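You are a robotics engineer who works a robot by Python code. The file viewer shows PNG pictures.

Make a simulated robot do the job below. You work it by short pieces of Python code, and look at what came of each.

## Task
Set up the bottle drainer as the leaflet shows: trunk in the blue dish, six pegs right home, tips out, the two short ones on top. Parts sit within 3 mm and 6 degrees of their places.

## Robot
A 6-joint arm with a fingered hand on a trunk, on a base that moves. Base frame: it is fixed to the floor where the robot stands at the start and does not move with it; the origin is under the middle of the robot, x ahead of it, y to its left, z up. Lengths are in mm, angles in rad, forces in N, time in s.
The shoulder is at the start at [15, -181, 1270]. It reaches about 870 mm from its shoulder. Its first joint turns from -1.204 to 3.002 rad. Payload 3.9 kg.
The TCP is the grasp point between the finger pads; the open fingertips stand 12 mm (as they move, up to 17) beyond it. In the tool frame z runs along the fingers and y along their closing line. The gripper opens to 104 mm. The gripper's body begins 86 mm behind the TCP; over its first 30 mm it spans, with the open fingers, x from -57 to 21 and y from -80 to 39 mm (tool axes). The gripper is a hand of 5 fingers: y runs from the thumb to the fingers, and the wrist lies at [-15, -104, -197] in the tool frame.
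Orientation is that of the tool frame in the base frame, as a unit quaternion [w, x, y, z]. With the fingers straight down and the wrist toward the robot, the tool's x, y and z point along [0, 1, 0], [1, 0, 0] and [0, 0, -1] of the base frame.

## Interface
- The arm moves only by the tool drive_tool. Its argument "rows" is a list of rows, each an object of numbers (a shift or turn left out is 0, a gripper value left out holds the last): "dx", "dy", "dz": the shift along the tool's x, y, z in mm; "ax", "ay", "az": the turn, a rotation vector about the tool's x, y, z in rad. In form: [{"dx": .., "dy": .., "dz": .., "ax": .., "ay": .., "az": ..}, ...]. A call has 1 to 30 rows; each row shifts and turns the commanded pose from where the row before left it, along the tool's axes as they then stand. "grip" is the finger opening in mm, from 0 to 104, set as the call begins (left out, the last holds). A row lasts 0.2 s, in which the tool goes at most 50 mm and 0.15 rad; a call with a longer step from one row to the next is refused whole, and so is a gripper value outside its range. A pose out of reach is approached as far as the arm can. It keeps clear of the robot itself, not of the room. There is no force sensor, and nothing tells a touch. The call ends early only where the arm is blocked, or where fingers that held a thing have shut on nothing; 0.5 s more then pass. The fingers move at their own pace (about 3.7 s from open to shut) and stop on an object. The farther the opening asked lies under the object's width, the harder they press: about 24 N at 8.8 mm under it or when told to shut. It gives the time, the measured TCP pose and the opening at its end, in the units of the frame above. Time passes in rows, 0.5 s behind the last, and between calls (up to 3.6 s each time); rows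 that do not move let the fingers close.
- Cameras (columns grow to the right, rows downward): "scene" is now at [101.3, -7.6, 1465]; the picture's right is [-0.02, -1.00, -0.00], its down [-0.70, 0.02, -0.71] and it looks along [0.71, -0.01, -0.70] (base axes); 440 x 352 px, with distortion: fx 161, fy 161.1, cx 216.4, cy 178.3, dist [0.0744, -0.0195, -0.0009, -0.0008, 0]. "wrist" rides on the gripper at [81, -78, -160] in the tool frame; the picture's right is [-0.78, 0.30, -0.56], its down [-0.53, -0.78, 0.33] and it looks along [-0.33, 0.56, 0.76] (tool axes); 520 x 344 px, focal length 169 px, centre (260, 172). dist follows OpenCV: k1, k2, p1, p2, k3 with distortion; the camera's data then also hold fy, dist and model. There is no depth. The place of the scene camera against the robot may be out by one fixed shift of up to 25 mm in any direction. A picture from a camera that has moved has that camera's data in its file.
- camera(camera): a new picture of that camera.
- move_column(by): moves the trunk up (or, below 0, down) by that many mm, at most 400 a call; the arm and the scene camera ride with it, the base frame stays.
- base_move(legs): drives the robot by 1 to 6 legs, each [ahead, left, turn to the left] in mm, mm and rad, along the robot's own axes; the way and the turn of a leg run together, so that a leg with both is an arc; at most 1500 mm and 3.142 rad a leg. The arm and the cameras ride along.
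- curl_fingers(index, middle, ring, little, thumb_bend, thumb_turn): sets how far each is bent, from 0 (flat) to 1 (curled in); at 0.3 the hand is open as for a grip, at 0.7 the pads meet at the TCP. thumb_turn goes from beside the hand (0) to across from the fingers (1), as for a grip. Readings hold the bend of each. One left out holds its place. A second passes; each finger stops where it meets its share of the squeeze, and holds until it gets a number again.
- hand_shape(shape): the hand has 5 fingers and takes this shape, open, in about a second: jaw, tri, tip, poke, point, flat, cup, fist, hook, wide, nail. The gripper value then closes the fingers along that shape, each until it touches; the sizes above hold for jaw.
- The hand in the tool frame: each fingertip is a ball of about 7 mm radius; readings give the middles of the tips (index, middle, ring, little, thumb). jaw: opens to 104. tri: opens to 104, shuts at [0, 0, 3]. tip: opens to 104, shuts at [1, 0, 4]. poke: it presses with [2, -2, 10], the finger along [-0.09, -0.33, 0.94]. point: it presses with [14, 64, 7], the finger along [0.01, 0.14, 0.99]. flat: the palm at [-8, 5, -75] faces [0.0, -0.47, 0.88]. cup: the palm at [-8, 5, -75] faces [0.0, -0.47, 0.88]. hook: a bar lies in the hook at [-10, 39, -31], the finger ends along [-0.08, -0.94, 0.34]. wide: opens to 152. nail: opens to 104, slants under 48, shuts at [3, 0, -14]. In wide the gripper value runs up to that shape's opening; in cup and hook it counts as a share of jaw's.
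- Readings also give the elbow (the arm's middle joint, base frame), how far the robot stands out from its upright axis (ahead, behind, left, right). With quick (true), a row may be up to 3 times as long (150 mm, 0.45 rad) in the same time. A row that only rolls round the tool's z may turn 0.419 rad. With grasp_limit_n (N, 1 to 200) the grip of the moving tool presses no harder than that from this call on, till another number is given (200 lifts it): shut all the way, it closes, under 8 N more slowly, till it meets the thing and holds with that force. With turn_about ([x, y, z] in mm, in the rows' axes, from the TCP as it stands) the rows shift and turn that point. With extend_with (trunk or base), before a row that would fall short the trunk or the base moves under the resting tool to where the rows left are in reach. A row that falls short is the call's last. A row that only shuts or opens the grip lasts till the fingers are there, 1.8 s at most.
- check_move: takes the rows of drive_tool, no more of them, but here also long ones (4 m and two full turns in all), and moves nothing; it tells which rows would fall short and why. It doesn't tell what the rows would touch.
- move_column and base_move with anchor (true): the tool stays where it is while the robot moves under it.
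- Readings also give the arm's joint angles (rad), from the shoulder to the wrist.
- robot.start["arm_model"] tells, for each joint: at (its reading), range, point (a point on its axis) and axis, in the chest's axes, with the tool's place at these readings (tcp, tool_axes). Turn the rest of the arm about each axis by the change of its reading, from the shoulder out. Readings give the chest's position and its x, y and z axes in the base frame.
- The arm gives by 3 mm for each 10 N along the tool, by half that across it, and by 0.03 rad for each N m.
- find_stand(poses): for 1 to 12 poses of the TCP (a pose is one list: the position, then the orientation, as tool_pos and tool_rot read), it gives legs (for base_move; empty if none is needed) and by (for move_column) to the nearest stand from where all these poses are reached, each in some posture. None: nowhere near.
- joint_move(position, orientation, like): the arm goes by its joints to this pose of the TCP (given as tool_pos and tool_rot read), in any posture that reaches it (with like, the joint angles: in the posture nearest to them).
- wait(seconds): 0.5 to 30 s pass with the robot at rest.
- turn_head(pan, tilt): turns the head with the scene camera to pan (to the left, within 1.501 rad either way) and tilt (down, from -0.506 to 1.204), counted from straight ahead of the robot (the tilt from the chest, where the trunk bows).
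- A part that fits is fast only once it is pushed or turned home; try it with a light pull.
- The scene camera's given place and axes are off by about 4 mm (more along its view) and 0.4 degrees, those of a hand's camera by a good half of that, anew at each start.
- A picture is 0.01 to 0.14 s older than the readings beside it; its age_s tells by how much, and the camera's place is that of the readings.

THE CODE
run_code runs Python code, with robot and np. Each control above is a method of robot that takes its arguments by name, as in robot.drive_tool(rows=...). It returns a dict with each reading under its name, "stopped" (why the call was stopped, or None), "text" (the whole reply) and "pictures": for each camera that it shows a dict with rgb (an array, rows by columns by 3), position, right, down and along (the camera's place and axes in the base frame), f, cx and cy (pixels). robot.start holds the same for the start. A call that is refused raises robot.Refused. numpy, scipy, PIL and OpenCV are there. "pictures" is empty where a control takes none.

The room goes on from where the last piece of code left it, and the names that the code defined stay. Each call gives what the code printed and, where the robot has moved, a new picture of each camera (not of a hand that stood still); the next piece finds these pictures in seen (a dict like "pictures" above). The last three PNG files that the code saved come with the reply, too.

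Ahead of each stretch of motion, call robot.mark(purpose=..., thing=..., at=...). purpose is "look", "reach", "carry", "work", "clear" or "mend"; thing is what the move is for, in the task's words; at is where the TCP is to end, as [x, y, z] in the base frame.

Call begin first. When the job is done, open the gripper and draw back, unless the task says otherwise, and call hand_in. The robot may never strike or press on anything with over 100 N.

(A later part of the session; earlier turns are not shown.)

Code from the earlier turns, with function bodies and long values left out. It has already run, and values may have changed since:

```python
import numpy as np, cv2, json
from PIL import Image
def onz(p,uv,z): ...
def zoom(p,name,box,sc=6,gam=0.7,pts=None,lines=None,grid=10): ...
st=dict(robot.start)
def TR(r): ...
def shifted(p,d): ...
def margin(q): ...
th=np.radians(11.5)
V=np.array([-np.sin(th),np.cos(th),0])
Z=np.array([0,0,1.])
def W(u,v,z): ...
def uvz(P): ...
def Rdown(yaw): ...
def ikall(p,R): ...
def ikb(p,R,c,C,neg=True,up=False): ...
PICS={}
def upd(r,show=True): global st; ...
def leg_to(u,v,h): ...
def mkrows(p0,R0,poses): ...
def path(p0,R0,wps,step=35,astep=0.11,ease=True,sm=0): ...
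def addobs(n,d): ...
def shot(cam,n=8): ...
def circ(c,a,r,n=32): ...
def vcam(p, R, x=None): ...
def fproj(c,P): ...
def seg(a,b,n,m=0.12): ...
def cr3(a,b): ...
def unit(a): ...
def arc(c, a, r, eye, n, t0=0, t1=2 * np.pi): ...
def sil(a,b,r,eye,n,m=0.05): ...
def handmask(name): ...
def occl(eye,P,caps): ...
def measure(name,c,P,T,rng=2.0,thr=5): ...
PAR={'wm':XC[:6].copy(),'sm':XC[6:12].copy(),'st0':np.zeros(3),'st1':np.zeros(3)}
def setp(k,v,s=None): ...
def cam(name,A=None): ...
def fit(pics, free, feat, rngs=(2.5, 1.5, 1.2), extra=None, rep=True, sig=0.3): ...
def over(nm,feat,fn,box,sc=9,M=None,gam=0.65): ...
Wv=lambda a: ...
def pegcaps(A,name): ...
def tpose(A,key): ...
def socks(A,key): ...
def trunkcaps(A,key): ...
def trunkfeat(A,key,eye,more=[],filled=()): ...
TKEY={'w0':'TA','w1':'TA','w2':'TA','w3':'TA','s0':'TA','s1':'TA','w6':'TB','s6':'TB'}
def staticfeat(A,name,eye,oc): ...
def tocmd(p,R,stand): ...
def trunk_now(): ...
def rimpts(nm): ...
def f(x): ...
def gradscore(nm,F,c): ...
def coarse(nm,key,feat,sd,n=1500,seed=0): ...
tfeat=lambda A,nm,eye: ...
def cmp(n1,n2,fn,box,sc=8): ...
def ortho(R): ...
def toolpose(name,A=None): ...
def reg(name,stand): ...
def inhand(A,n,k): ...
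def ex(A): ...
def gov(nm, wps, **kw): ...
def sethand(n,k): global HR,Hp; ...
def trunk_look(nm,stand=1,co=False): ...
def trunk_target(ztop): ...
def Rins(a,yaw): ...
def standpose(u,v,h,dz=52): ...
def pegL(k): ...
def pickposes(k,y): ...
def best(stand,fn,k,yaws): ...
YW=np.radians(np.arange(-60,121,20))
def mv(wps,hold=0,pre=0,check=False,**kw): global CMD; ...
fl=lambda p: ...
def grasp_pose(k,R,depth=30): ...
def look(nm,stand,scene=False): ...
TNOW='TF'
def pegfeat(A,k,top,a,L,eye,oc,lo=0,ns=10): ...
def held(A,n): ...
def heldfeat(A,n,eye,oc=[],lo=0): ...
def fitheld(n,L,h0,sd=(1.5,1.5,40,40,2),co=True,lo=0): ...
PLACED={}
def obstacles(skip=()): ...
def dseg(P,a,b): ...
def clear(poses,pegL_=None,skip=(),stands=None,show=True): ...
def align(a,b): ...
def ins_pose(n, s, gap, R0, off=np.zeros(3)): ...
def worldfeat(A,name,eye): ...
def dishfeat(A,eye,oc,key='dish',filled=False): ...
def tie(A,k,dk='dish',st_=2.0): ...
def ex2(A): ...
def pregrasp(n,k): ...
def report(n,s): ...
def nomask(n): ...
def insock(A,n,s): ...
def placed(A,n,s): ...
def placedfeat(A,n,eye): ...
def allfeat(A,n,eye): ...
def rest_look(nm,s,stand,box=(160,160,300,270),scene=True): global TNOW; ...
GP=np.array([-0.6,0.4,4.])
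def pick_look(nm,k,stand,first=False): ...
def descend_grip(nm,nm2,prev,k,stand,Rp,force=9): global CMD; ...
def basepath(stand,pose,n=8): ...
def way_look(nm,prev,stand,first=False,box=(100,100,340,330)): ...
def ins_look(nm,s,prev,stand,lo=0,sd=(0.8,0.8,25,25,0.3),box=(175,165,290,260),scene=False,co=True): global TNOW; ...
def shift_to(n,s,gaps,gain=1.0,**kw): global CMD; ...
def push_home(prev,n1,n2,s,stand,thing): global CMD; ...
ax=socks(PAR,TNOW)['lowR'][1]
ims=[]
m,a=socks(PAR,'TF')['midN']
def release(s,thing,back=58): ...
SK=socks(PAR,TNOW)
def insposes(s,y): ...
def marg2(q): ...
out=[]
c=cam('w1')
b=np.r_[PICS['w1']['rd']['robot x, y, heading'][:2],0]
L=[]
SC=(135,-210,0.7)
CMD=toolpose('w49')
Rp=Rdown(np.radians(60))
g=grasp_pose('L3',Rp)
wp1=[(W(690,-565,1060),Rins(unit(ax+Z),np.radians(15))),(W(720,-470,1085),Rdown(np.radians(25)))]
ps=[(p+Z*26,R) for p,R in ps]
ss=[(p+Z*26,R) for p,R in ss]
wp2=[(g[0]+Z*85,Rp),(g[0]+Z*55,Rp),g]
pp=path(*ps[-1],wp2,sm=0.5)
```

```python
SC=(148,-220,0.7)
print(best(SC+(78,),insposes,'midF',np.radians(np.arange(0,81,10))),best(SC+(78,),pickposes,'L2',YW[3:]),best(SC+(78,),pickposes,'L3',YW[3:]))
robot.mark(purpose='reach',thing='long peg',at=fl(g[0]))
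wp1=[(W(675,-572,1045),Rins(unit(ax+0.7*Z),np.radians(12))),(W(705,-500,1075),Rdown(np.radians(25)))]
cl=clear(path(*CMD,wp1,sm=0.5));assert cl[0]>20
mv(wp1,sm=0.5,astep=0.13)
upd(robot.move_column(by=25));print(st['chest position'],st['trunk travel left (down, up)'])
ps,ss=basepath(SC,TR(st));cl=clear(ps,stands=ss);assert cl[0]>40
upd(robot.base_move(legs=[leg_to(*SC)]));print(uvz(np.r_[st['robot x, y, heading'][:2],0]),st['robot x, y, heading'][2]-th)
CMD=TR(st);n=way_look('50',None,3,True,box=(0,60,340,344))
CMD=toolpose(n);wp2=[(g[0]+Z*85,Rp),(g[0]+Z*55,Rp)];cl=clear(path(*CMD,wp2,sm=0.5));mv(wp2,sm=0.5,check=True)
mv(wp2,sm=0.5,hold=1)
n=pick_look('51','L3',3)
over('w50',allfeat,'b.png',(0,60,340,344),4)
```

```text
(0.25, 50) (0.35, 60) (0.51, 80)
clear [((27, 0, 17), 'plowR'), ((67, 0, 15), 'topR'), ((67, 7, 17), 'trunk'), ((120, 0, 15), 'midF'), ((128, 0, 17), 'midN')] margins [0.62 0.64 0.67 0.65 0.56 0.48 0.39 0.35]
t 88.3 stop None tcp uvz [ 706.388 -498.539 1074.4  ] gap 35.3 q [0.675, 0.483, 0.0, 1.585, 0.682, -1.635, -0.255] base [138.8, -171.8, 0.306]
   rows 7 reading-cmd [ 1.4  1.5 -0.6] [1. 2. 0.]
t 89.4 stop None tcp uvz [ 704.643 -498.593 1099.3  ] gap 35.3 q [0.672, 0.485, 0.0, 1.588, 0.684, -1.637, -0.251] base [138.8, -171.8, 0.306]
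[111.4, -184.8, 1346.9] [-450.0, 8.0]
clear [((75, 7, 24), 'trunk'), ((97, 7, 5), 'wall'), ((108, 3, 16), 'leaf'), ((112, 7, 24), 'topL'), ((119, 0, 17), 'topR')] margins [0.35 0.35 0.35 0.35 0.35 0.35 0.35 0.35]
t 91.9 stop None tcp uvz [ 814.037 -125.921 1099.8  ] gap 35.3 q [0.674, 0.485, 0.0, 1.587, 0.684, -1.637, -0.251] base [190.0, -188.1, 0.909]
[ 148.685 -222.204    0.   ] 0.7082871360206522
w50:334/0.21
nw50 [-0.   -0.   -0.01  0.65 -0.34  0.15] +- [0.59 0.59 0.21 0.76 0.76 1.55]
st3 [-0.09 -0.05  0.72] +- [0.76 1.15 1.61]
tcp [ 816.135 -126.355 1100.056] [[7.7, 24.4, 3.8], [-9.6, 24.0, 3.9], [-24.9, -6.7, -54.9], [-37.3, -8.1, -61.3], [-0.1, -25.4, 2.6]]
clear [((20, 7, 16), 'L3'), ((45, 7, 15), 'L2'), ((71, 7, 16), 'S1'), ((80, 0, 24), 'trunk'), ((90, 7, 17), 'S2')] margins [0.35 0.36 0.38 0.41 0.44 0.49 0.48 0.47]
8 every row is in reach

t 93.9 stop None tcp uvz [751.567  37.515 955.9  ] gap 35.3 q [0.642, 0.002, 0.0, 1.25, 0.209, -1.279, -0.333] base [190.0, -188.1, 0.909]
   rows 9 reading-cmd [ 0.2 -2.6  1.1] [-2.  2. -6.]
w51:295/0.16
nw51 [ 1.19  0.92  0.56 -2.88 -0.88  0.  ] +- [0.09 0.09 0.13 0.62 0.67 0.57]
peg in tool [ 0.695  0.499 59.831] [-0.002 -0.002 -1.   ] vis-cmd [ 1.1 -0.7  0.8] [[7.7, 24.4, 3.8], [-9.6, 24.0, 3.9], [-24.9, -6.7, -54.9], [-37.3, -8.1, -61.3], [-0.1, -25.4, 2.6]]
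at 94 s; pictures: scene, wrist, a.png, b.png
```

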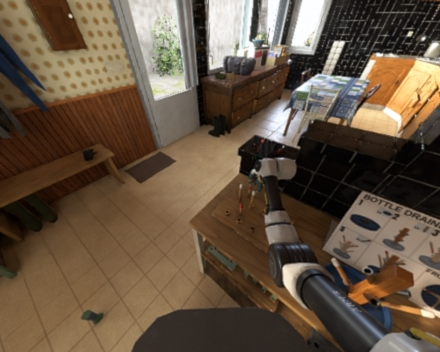

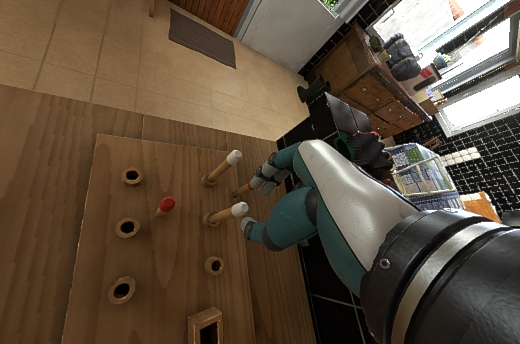

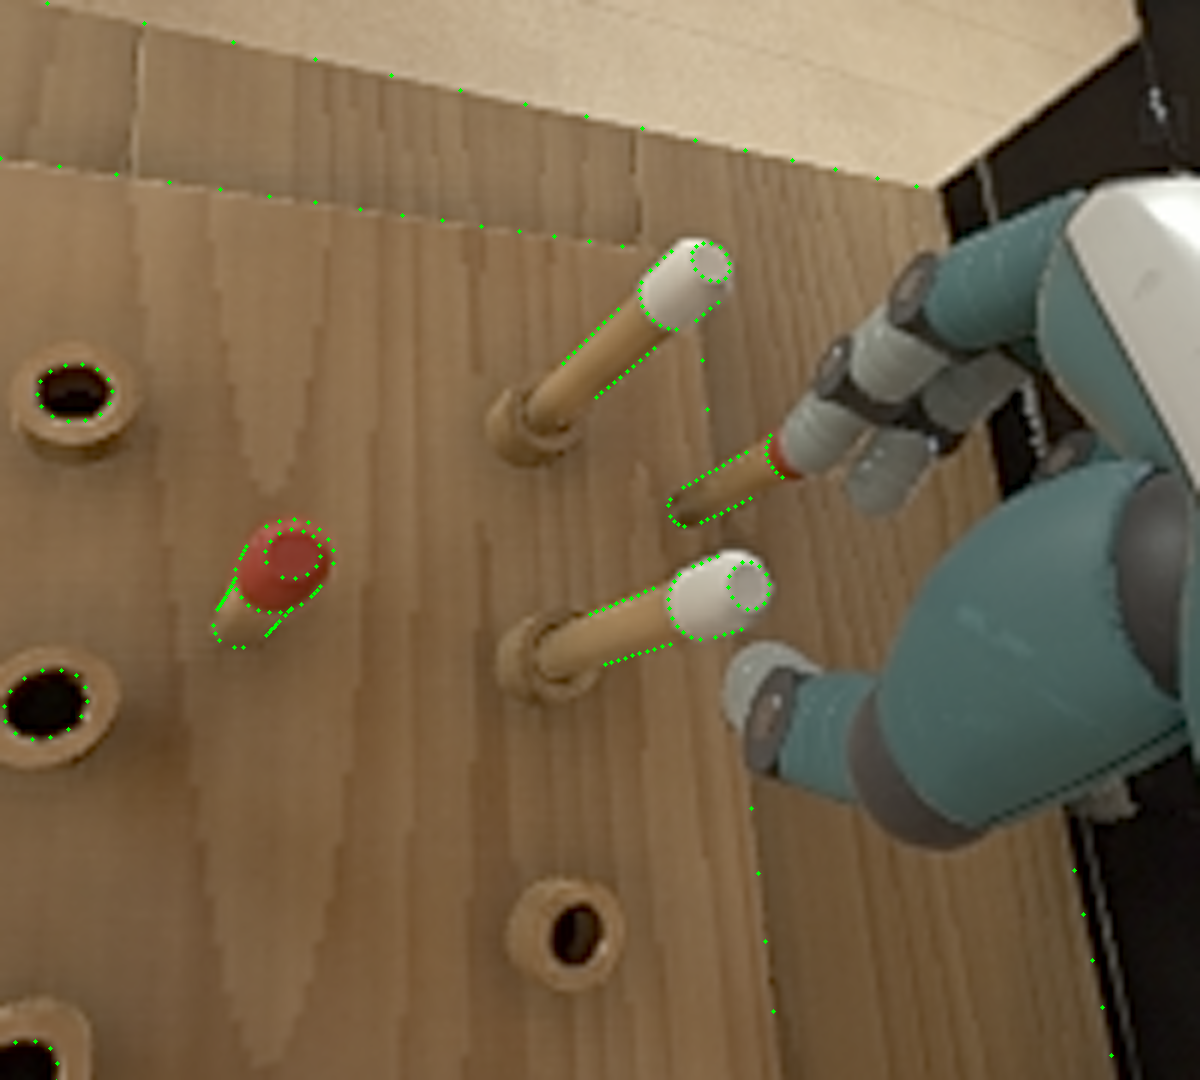

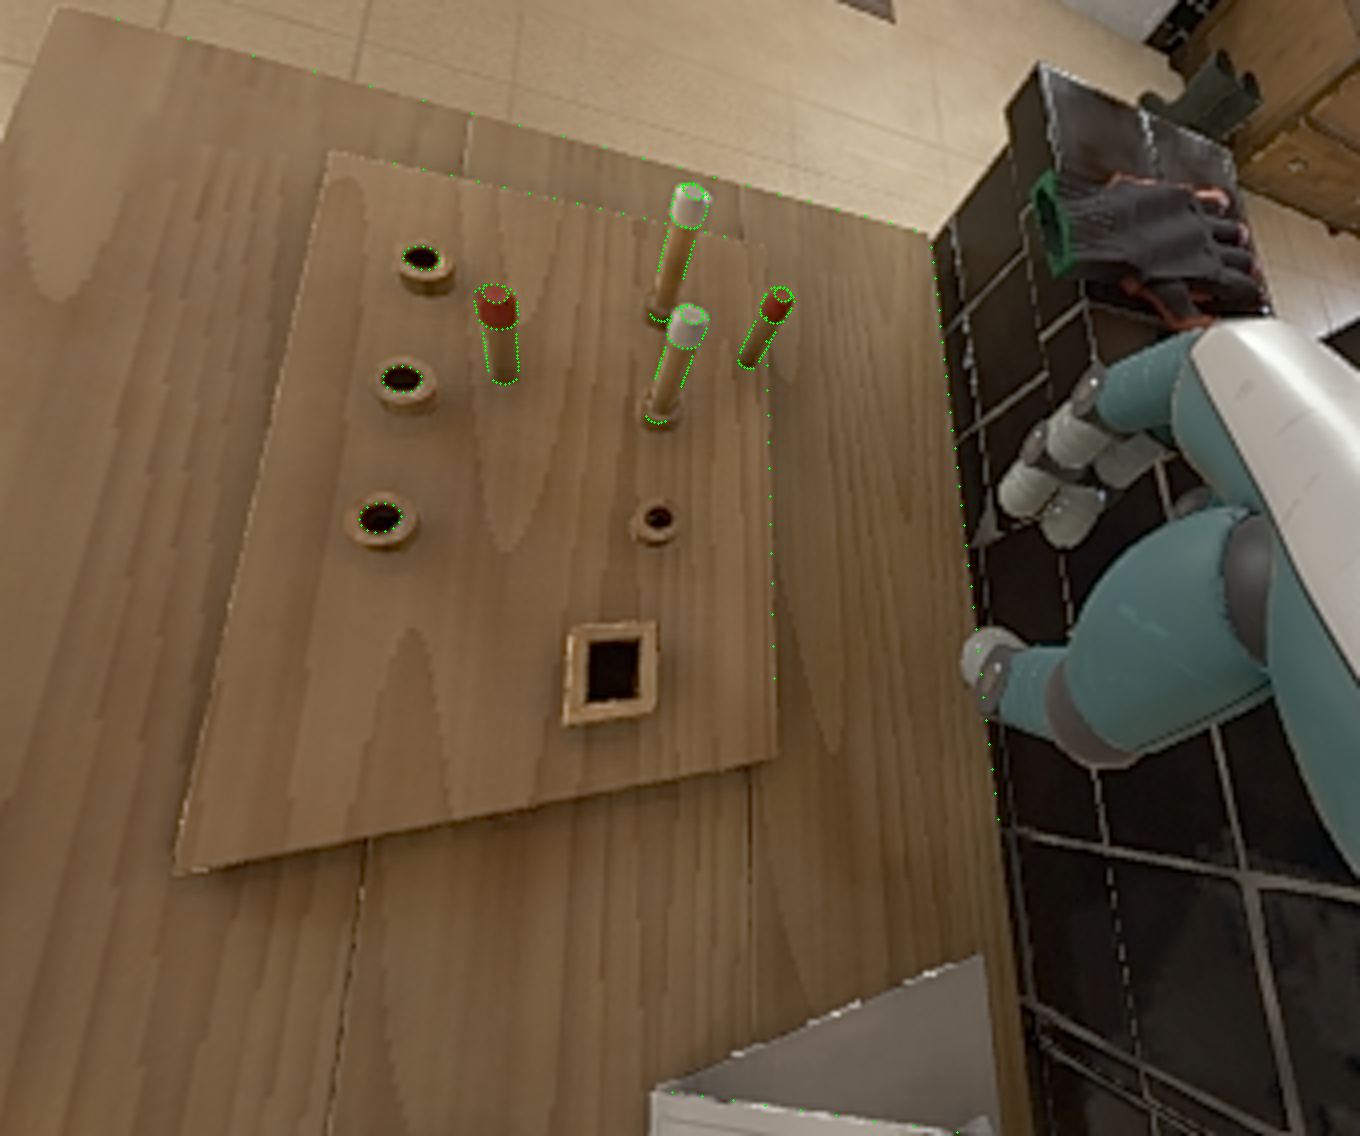

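```python
sc_=shifted(seen['scene'],np.zeros(3));print('floor thing',[uvz(onz(sc_,uv,0)).round() for uv in((82,318),(103,317),(95,324))])
def grasp_pose(k,R,depth=None):
    depth=depth or (36 if k[0]=='L' else 31)
    top,a,L=pegcaps(PAR,'w1')[k];return top-a*depth-R@GP,R
n=descend_grip('52','53','w51','L3',3,Rp,force=11)
d0=pregrasp(n,'L3');M=fitheld(n,pegL('L'),[-1,0.4,0,0,d0],sd=(2,2,30,30,0.4),lo=40);over(n,heldfeat,'a.png',(200,165,295,245),12,M)
GONE_NOW=('L4','L1','L3');CMD=toolpose(n);m_,a_=socks(PAR,TNOW)['midF']
for y in (30,40,50):
    Ri=Rins(a_,np.radians(y));tg=ins_pose(n,'midF',18,Ri);th_=ins_pose(n,'midF',-35,Ri)
    wp=[(CMD[0]+Z*60,CMD[1]),(W(770,-260,1050),Rins(unit(a_+Z),np.radians(y+5))),(tg[0]+a_*12+V*30,tg[1]),tg,th_]
    clear(path(*CMD,wp,sm=0.5),128,skip=('midF','trunk'));print('   trunk',clear(path(*CMD,wp,sm=0.5),skip=('L2','S1','S2','midF'),show=False))
```

```text
floor thing [array([-229.,  695.,    0.]), array([-137.,  586.,    0.]), array([-187.,  591.,    0.])]
t 95.3 stop None tcp uvz [749.36   40.209 895.2  ] gap 24.9 q [0.625, -0.002, 0.0, 1.08, 0.229, -1.1, -0.384] base [190.0, -188.1, 0.909]
   rows 5 reading-cmd [-2.   0.1  1.4] [-1.  6.  1.]
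w52:213/0.16
nw52 [ 0.6   0.56  0.86 -0.08 -0.83 -0.02] +- [0.05 0.07 0.11 0.58 0.61 0.54]
peg in tool [-2.588 -0.652 -2.473] [ 0.    -0.002 -1.   ] vis-cmd [-1.2  1.9 -0.5] [[8.0, 19.7, 3.8], [-9.3, 20.2, 4.5], [-25.7, -6.5, -56.3], [-35.5, -8.4, -62.3], [0.0, -21.3, 2.7]]
t 95.9 stop None tcp uvz [750.511  38.342 893.4  ] gap 25.2 q [0.621, 0.002, 0.0, 1.087, 0.232, -1.103, -0.384] base [190.0, -188.1, 0.909]
   rows 1 reading-cmd [-0.8 -1.8  0.1] [-0.  4. -2.]
t 97.6 stop None tcp uvz [750.629  38.42  893.4  ] gap 6.2 q [0.621, 0.002, 0.0, 1.087, 0.232, -1.101, -0.384] base [190.0, -188.1, 0.909]
w53:202/0.14
nw53 [ 0.28  0.21  0.46 -0.21 -1.8   0.43] +- [0.06 0.07 0.11 0.62 0.64 0.57]
peg in tool [-1.046  0.833 -2.51 ] [-0.    -0.002 -1.   ] vis-cmd [-0.6 -0.2 -0. ] [[8.7, 6.7, 4.6], [-8.2, 10.2, 3.6], [-25.5, -6.6, -61.0], [-36.7, -7.5, -67.6], [-0.3, -12.3, 3.5]]
pre-grasp top in tool [ -1.054   0.78  -32.51 ] [-0.    -0.002 -1.   ]
w53:42/0.16
hw53 [ -1.24   0.05  10.02 -10.06  36.57] +- [0.28 0.29 8.4  8.53 0.39]
end in tool [ -0.267  -0.924 101.331]
clear [((16, 0, 28), 'table'), ((28, 0, 0), 'L2'), ((33, 18, 28), 'midN'), ((35, 18, 26), 'topL'), ((36, 18, 26), 'topR')] margins [0.48 0.48 0.52 0.48 0.43 0.39 0.35 0.34 0.33 0.34 0.37 0.4  0.41 0.4
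 0.38 0.34 0.27 0.16 0.09]
   trunk (40, np.float64(0.08853323782169342))
clear [((16, 0, 28), 'table'), ((28, 0, 0), 'L2'), ((33, 18, 28), 'midN'), ((35, 17, 28), 'topL'), ((36, 18, 26), 'topR')] margins [0.48 0.48 0.52 0.49 0.44 0.4  0.38 0.37 0.37 0.38 0.41 0.44 0.43 0.41
 0.37 0.32 0.32 0.24 0.2 ]
   trunk (42, np.float64(0.2010102013137518))
clear [((16, 0, 28), 'table'), ((28, 0, 0), 'L2'), ((33, 18, 28), 'midN'), ((35, 18, 26), 'topL'), ((36, 18, 26), 'topR')] margins [0.48 0.48 0.53 0.49 0.45 0.41 0.39 0.39 0.39 0.4  0.42 0.43 0.41 0.38
 0.32 0.26 0.35 0.32 0.29]
   trunk (44, np.float64(0.26135135967562073))
at 98 s; pictures: scene, wrist, a.png
```

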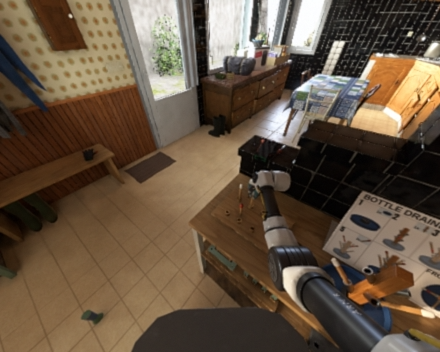

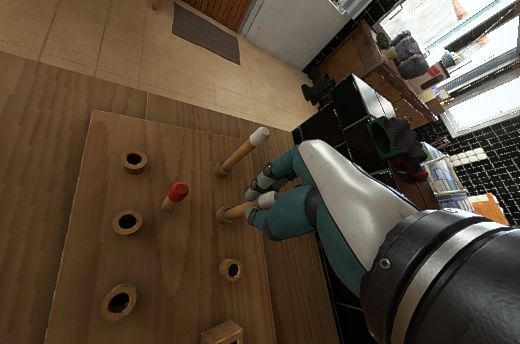

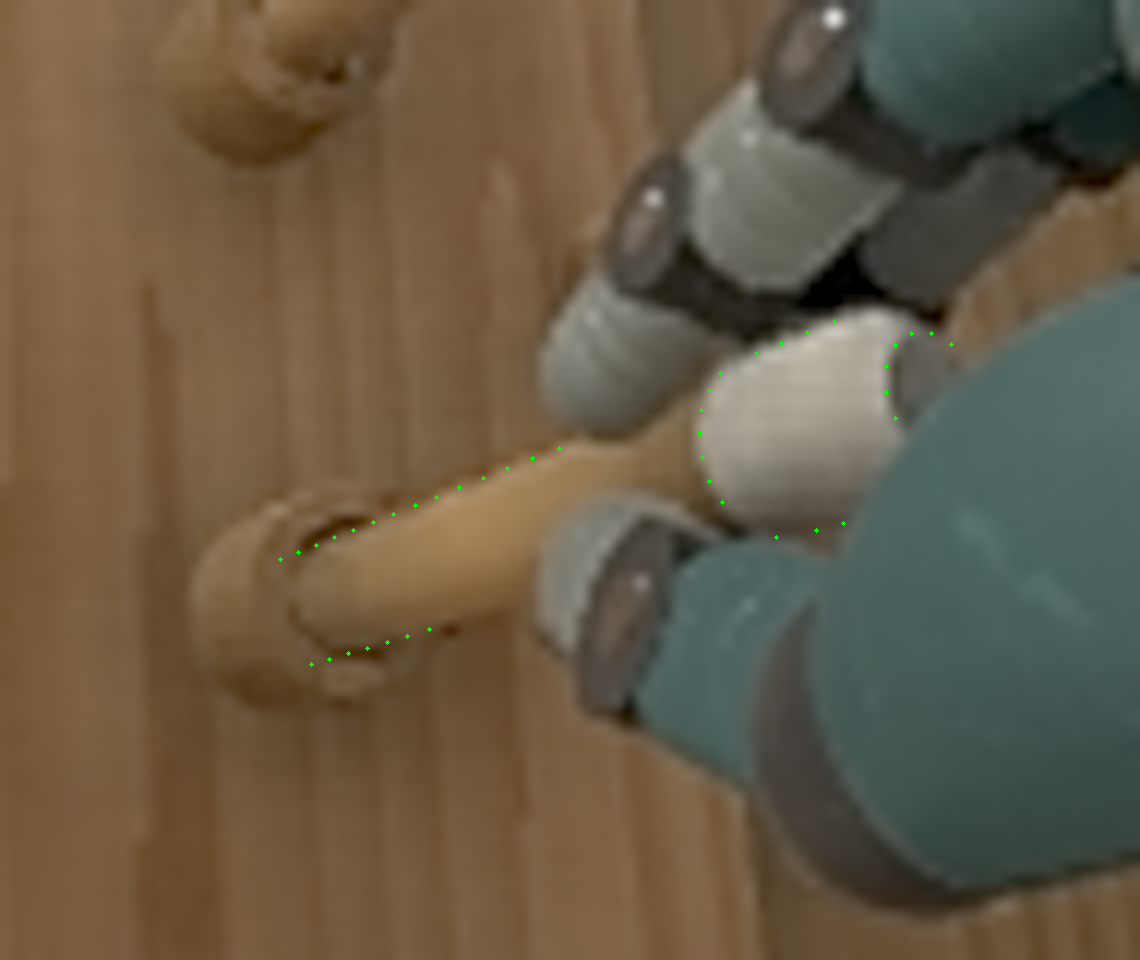

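```python
Ri=Rins(a_,np.radians(48));tg=ins_pose('w53','midF',16,Ri);th_=ins_pose('w53','midF',-35,Ri)
wp=[(CMD[0]+Z*60,CMD[1]),(W(770,-260,1050),Rins(unit(a_+Z),np.radians(53))),(tg[0]+a_*12+V*30,tg[1]),tg]
clear(path(*CMD,wp,sm=0.5),128,skip=('L2','S1','S2'));mv(wp+[th_],sm=0.5,check=True)
robot.mark(purpose='carry',thing='long peg',at=fl(th_[0]))
mv(wp,sm=0.5,hold=1)
ins_look('54','midF','w53',3,sd=(1.2,1.2,45,45,0.4),scene=True)
zoom(PICS['w54'],'b.png',(200,195,255,235),24,gam=0.55,grid=5)
```

```text
clear [((16, 16, 28), 'midF'), ((17, 0, 28), 'table'), ((32, 16, 28), 'trunk'), ((47, 16, 28), 'topL'), ((47, 16, 28), 'topR')] margins [0.48 0.48 0.53 0.49 0.44 0.41 0.39 0.38 0.39 0.4  0.43 0.43 0.42 0.38
 0.32 0.31 0.35]
19 every row is in reach

t 101.7 stop None tcp uvz [ 745.654 -432.441 1026.6  ] gap 5.9 q [0.138, 1.251, 0.0, 1.295, 1.695, -1.609, -0.225] base [190.0, -188.1, 0.909]
   rows 18 reading-cmd [ 0.1 -3.7 -1.9] [ 1. -5.  2.]
w54:54/0.30
hw54 [ -1.67   0.18  18.41 -17.86  36.76] +- [0.21 0.22 2.1  2.31 0.38]
end in tool [  0.122  -1.553 101.124]
w54:461/0.34
nw54 [ 0.56  0.06  0.19  2.22 -2.28 -0.25] +- [0.19 0.17 0.17 0.43 0.72 0.32]
T54 [ 626.09 -436.92 1055.05   -2.17   -0.24   63.94] +- [0.27 0.18 0.21 0.86 1.19 0.9 ]
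hw54 [ -1.67   0.18  18.42 -17.86  36.76] +- [0.21 0.22 2.1  2.31 0.38]
gap 14.13 lateral (tool xy) [-2.65 -1.4 ] axis err mrad [ 4. -3.] vis-cmd (tool) [-2.3 -1.2  1.5] [-5. -9. -3.]
[[9.6, 5.6, 3.6], [-8.2, 10.2, 3.6]] [-0.2, -11.2, 2.9]
at 102 s; pictures: scene, wrist, a.png, b.png
```

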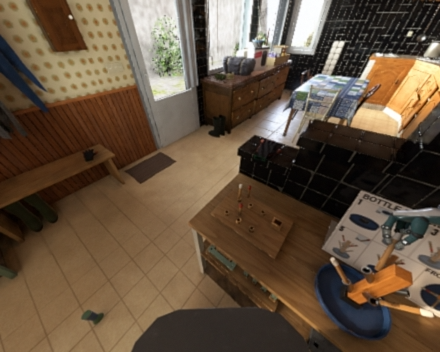

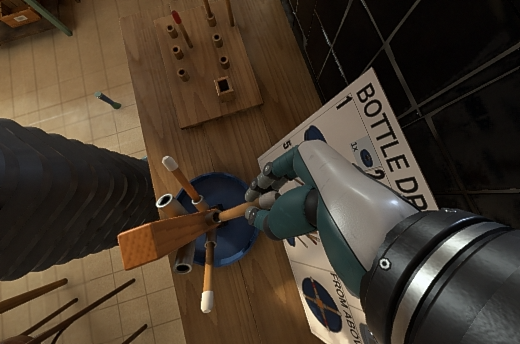

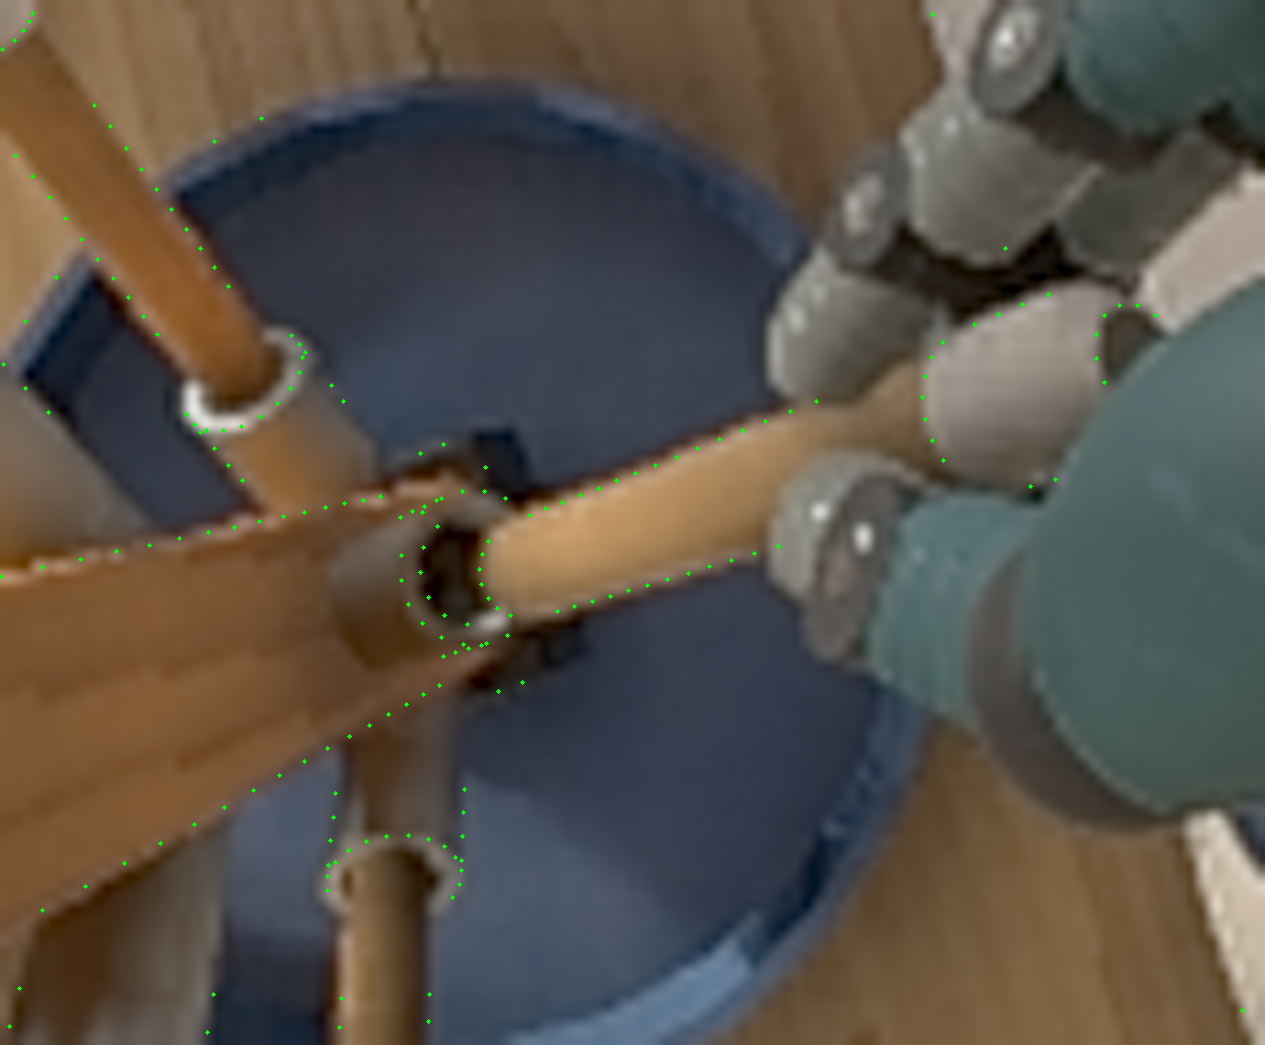

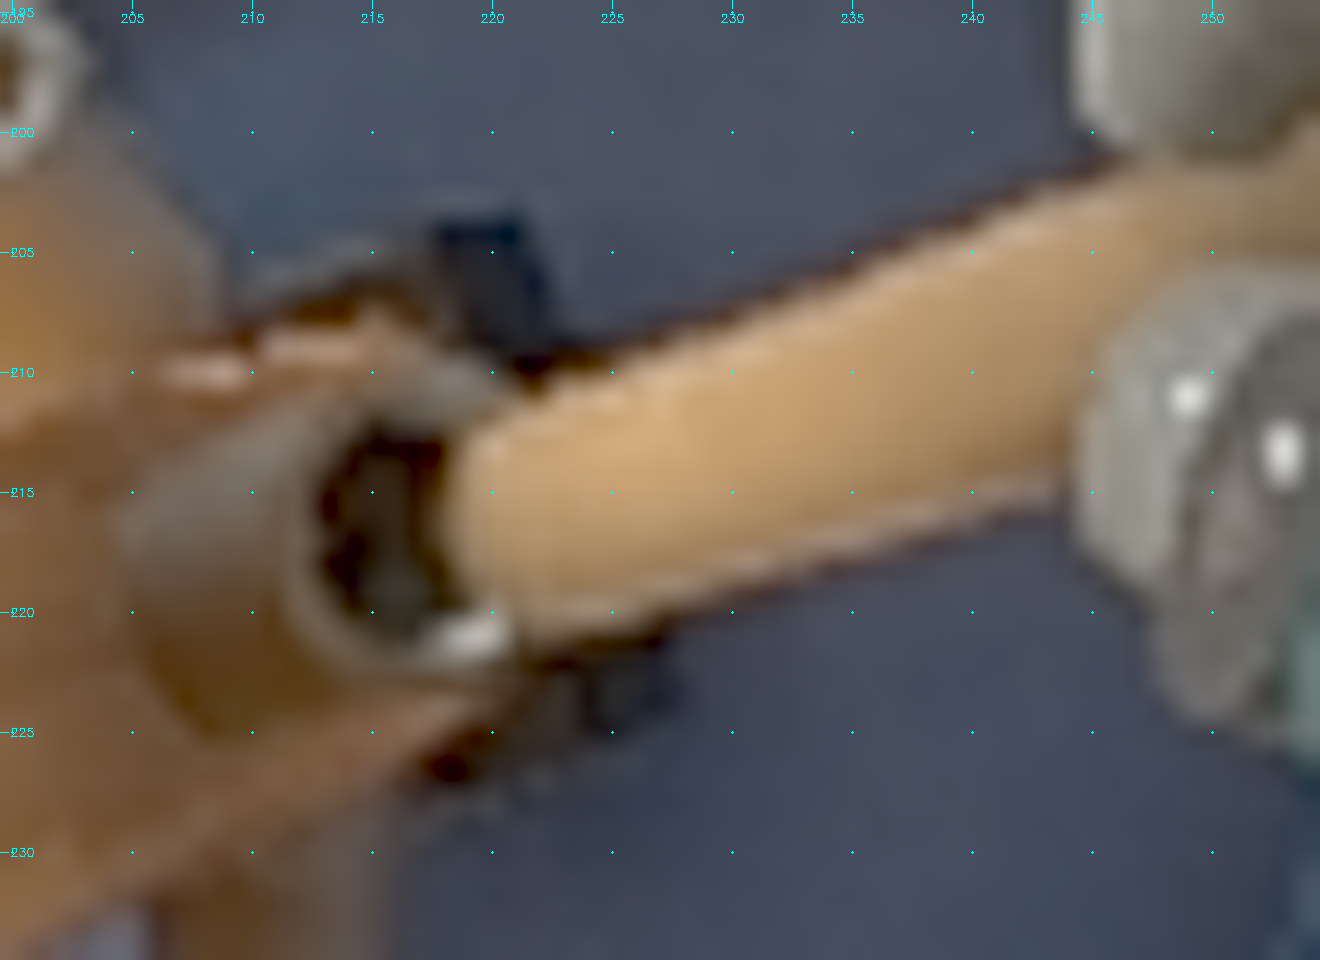

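```python
shift_to('w54','midF',[8,2.2],step=4,ease=False,hold=1)
g=ins_look('55','midF','w54',3)
```

```text
t 102.7 stop None tcp uvz [ 737.958 -429.14  1017.3  ] gap 5.9 q [0.07, 1.276, 0.0, 1.332, 1.735, -1.55, -0.216] base [190.0, -188.1, 0.909]
   rows 5 reading-cmd [ 1.  -0.2 -0.9] [-1.  5. -2.]
w55:54/0.30
hw55 [ -1.62   0.12  18.53 -16.87  36.86] +- [0.17 0.18 1.98 2.05 0.28]
end in tool [  0.173  -1.517 101.023]
w55:482/0.30
nw55 [ 1.27  0.29 -0.15 -1.04 -3.26 -1.44] +- [0.18 0.15 0.15 0.42 0.69 0.32]
T55 [ 625.88 -437.04 1055.17   -1.82   -1.4    62.04] +- [0.26 0.17 0.2  0.83 1.16 0.89]
hw55 [ -1.62   0.12  18.53 -16.87  36.86] +- [0.17 0.18 1.98 2.05 0.28]
gap 3.56 lateral (tool xy) [-0.92  1.36] axis err mrad [ 4. -4.] vis-cmd (tool) [-1.   1.2 -1.3] [1. 0. 1.]
[[9.6, 5.6, 3.6], [-8.2, 10.2, 3.6]] [-0.2, -11.2, 2.9]
at 103 s; pictures: scene, wrist, a.png
```

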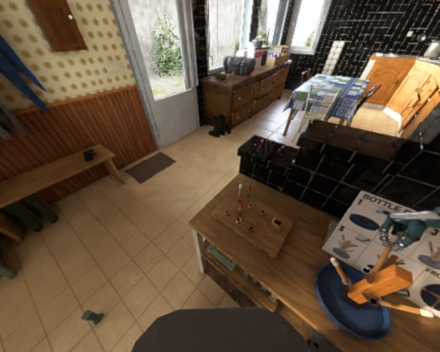

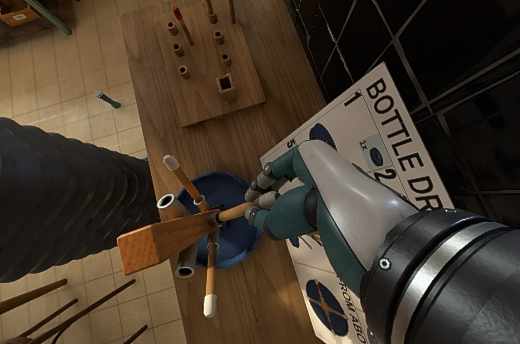

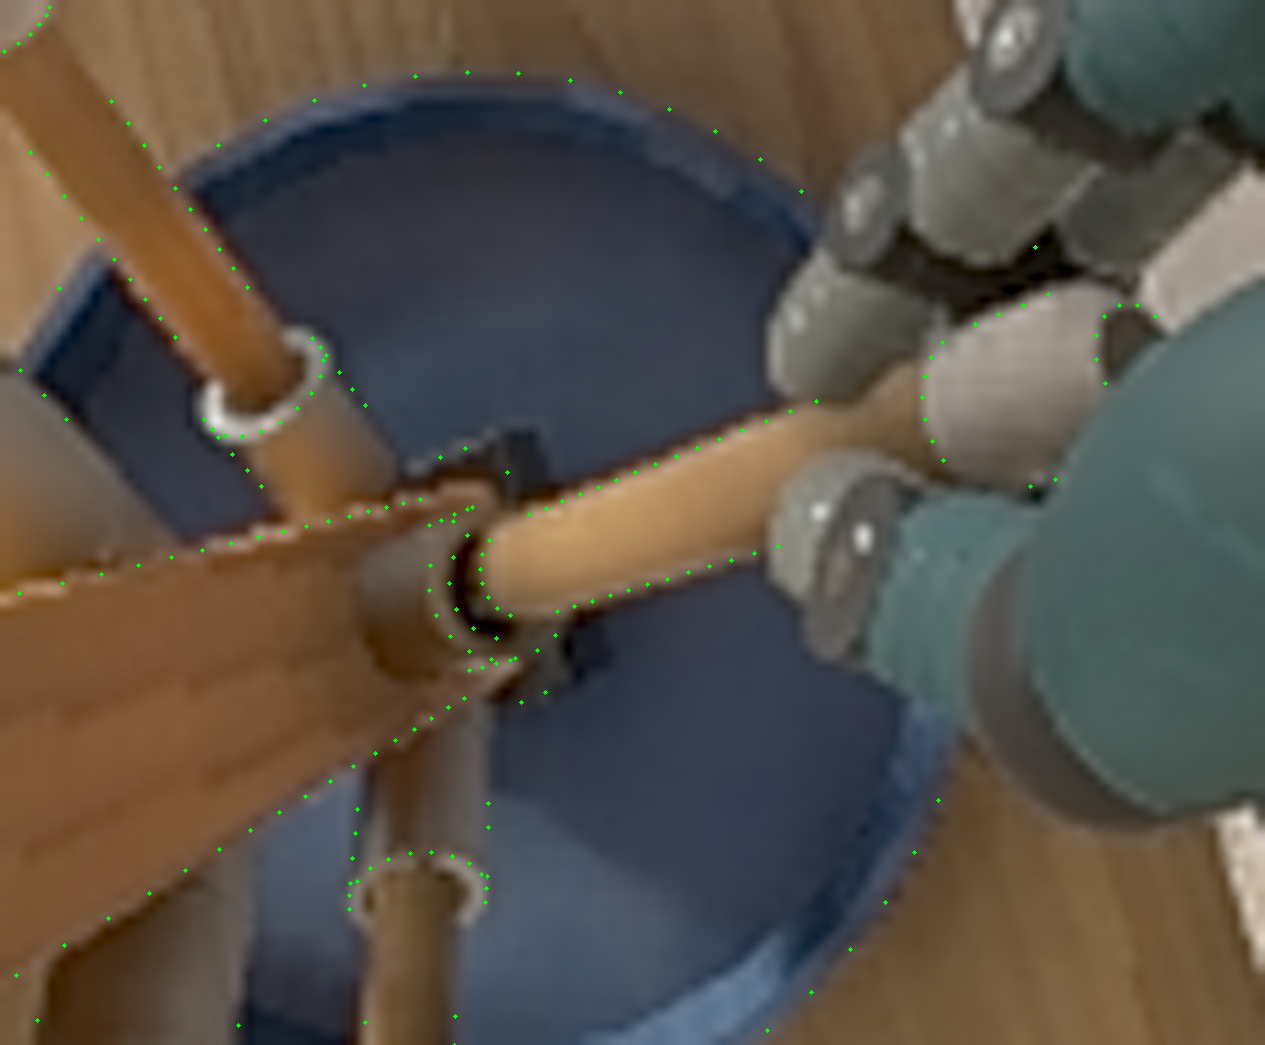

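```python
shift_to('w55','midF',[2.0,-3],gain=0.85,step=2.3,ease=False,hold=1)
g=ins_look('56','midF','w55',3,lo=12,sd=(0.6,0.6,20,20,2.5))
```

```text
t 103.8 stop None tcp uvz [ 732.623 -429.279 1014.7  ] gap 5.4 q [0.012, 1.307, 0.0, 1.356, 1.778, -1.503, -0.216] base [190.0, -188.1, 0.909]
   rows 5 reading-cmd [-1.1 -0.   0.6] [-0.  4. -2.]
w56:46/0.21
hw56 [ -1.07  -0.07  23.42 -38.81  36.44] +- [0.35 0.37 9.07 9.28 0.83]
end in tool [  1.207  -3.852 101.379]
w56:457/0.28
nw56 [ 1.01  0.17  0.58 -0.66 -1.48  0.2 ] +- [0.19 0.15 0.16 0.42 0.69 0.34]
T56 [ 625.73 -437.04 1055.2    -2.67   -1.78   60.32] +- [0.27 0.17 0.21 0.83 1.16 0.99]
hw56 [ -1.07  -0.07  23.42 -38.81  36.43] +- [0.35 0.37 9.07 9.28 0.83]
gap -3.21 lateral (tool xy) [ 1.29 -2.05] axis err mrad [ 10. -27.] vis-cmd (tool) [ 0.3 -0.1 -0.2] [ 0.  1. -0.]
[[7.6, 6.8, 3.9], [-7.8, 10.0, 5.1]] [0.1, -12.2, 3.6]
at 104 s; pictures: scene, wrist, a.png
```

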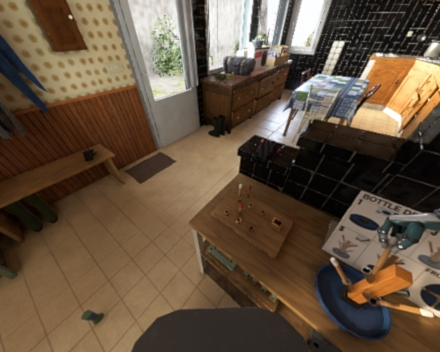

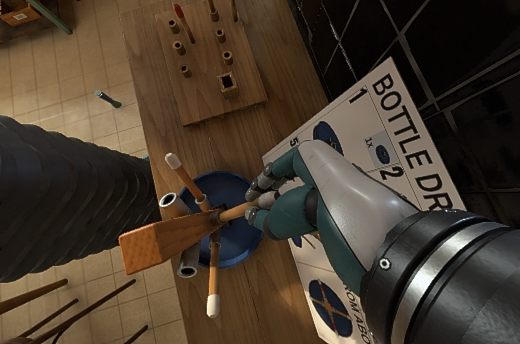

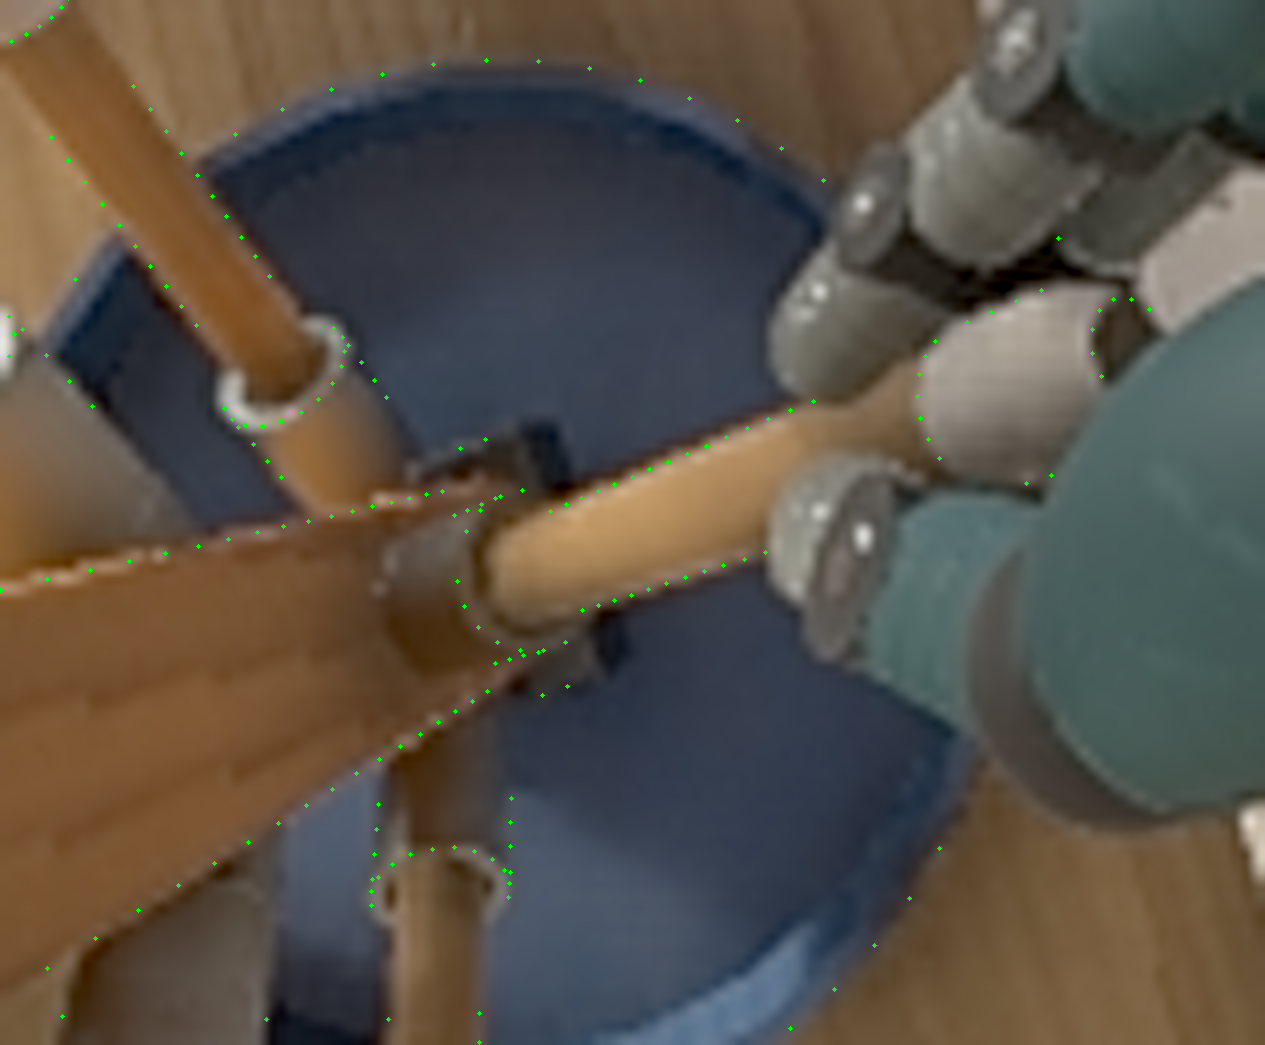

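```python
zoom(PICS['w56'],'b.png',(200,195,290,235),14,gam=0.55,grid=5)
zoom(PICS['w55'],'c.png',(200,195,290,235),14,gam=0.55,grid=5)
M=fit(['w56'],['nw56','T56','hw56'],allfeat,rngs=(1.2,1.0),extra=lambda A:np.r_[insock(A,'w56','midF'),tie(A,'T56',st_=3)],rep=2);report('w56','midF')
```

```text
w56:456/0.28
nw56 [ 1.    0.18  0.59 -0.7  -1.45  0.13] +- [0.19 0.15 0.16 0.42 0.69 0.34]
T56 [ 625.72 -437.03 1055.21   -2.69   -1.74   60.13] +- [0.27 0.17 0.21 0.83 1.15 0.98]
hw56 [ -1.16   0.01   9.56 -23.55  37.  ] +- [0.35 0.37 4.48 4.78 0.79]
gap -2.68 lateral (tool xy) [-0.14 -0.47] axis err mrad [ -4. -12.] vis-cmd (tool) [ 0.3 -0.1 -0.2] [ 0.  1. -0.]
at 104 s; pictures: b.png, c.png
```

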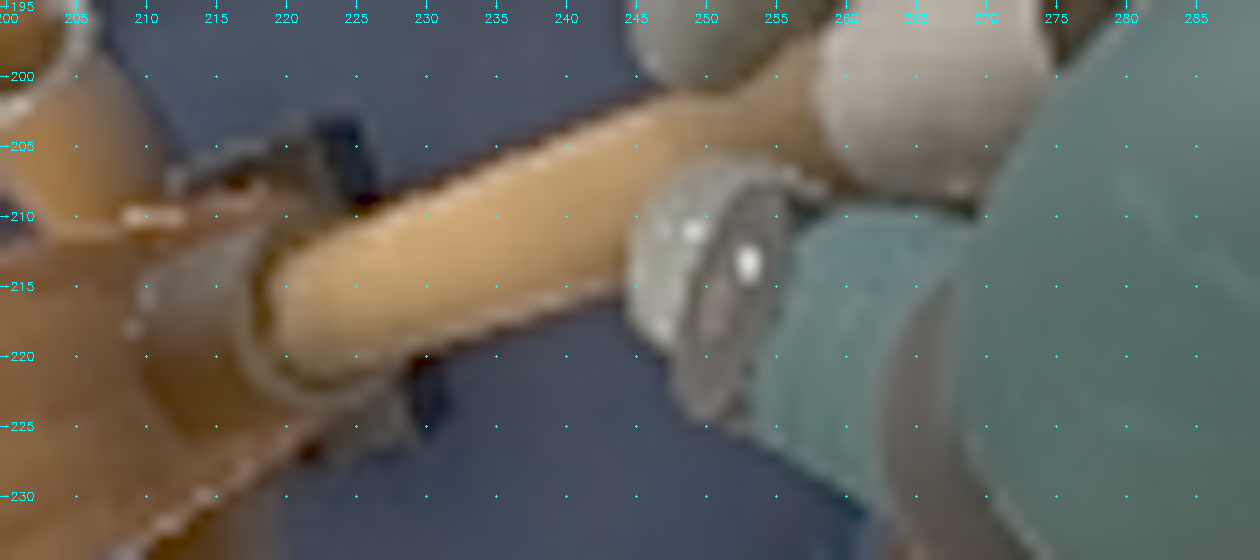

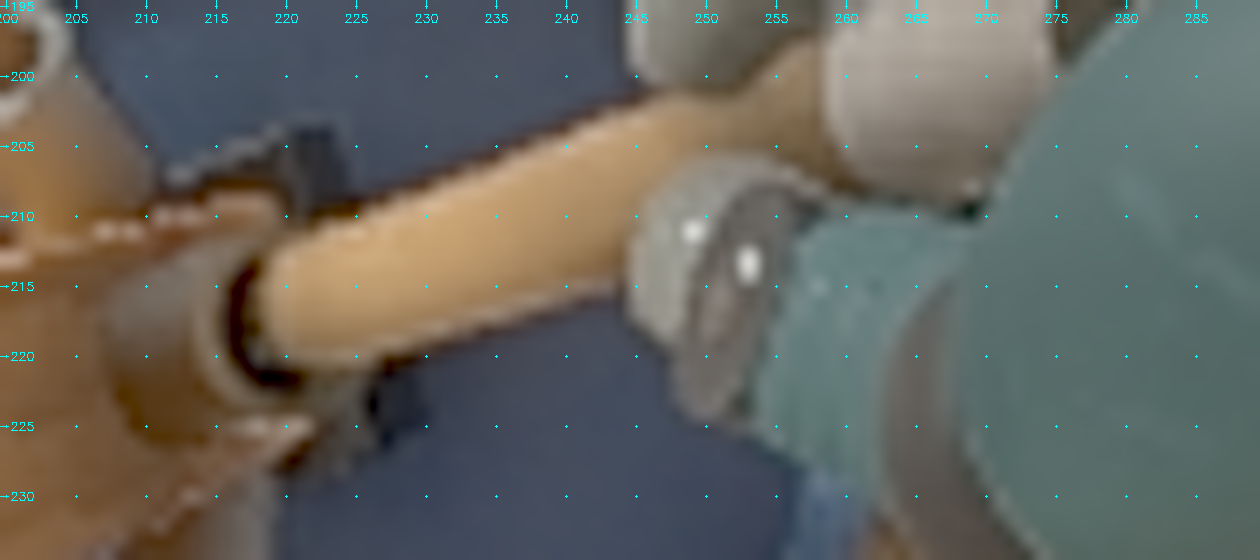

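```python
ok=push_home('w56','57','58','midF',3,'long peg');print(ok)
```

```text
t 104.8 stop None tcp uvz [ 726.071 -429.885 1007.3  ] gap 5.4 q [-0.035, 1.323, 0.0, 1.375, 1.803, -1.461, -0.22] base [190.0, -188.1, 0.909]
   rows 3 reading-cmd [-2.3 -0.7 -0.6] [-1.  4. -2.]
w57:45/0.26
hw57 [ -0.87  -0.35  18.46 -40.25  37.2 ] +- [0.36 0.38 9.44 9.88 0.88]
end in tool [  0.916  -4.239 100.62 ]
w57:449/0.31
nw57 [ 0.83  0.36 -0.88 -0.34 -2.37  0.33] +- [0.2  0.15 0.15 0.42 0.7  0.35]
T57 [ 625.41 -437.05 1055.45   -3.24   -3.67   62.22] +- [0.29 0.17 0.2  0.85 1.25 0.97]
hw57 [ -0.92  -0.29   8.06 -28.89  37.64] +- [0.35 0.38 4.93 5.33 0.83]
gap -11.19 lateral (tool xy) [ 0.02 -0.27] axis err mrad [ -4. -16.] vis-cmd (tool) [0.3 0.4 0.6] [-1. -1. -0.]
[[7.6, 6.8, 3.9], [-7.8, 10.0, 5.1]] [0.1, -12.2, 3.6]
t 106.6 stop None tcp uvz [ 714.851 -430.358  993.5  ] gap 7.1 q [-0.204, 1.414, 0.0, 1.414, 1.937, -1.304, -0.257] base [190.0, -188.1, 0.909]
   rows 7 reading-cmd [2.1 0.7 3.7] [ 1.  5. -1.]
w58:37/0.20
hw58 [ -0.84  -0.76  24.77 -31.53  39.63] +- [ 0.37  0.38 10.4  10.84  0.92]
end in tool [ 1.495 -3.731 98.207]
w58:404/0.28
nw58 [ 0.94  0.57  0.36 -6.43 -5.47  0.62] +- [0.2  0.15 0.13 0.42 0.71 0.35]
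T58 [ 624.95 -437.06 1055.39   -1.79   -3.72   67.27] +- [0.28 0.17 0.19 0.8  1.17 0.95]
hw58 [ -0.93  -0.68  16.72 -22.91  39.9 ] +- [0.36 0.37 6.02 6.31 0.89]
gap -27.88 lateral (tool xy) [ 0.27 -0.05] axis err mrad [9. 4.] vis-cmd (tool) [ 0.   0.2 -4. ] [ 3. -2.  2.]
[[8.4, 5.7, 3.0], [-8.0, 10.2, 3.0]] [0.1, -12.2, 3.6]
True
at 107 s; pictures: scene, wrist, a.png
```

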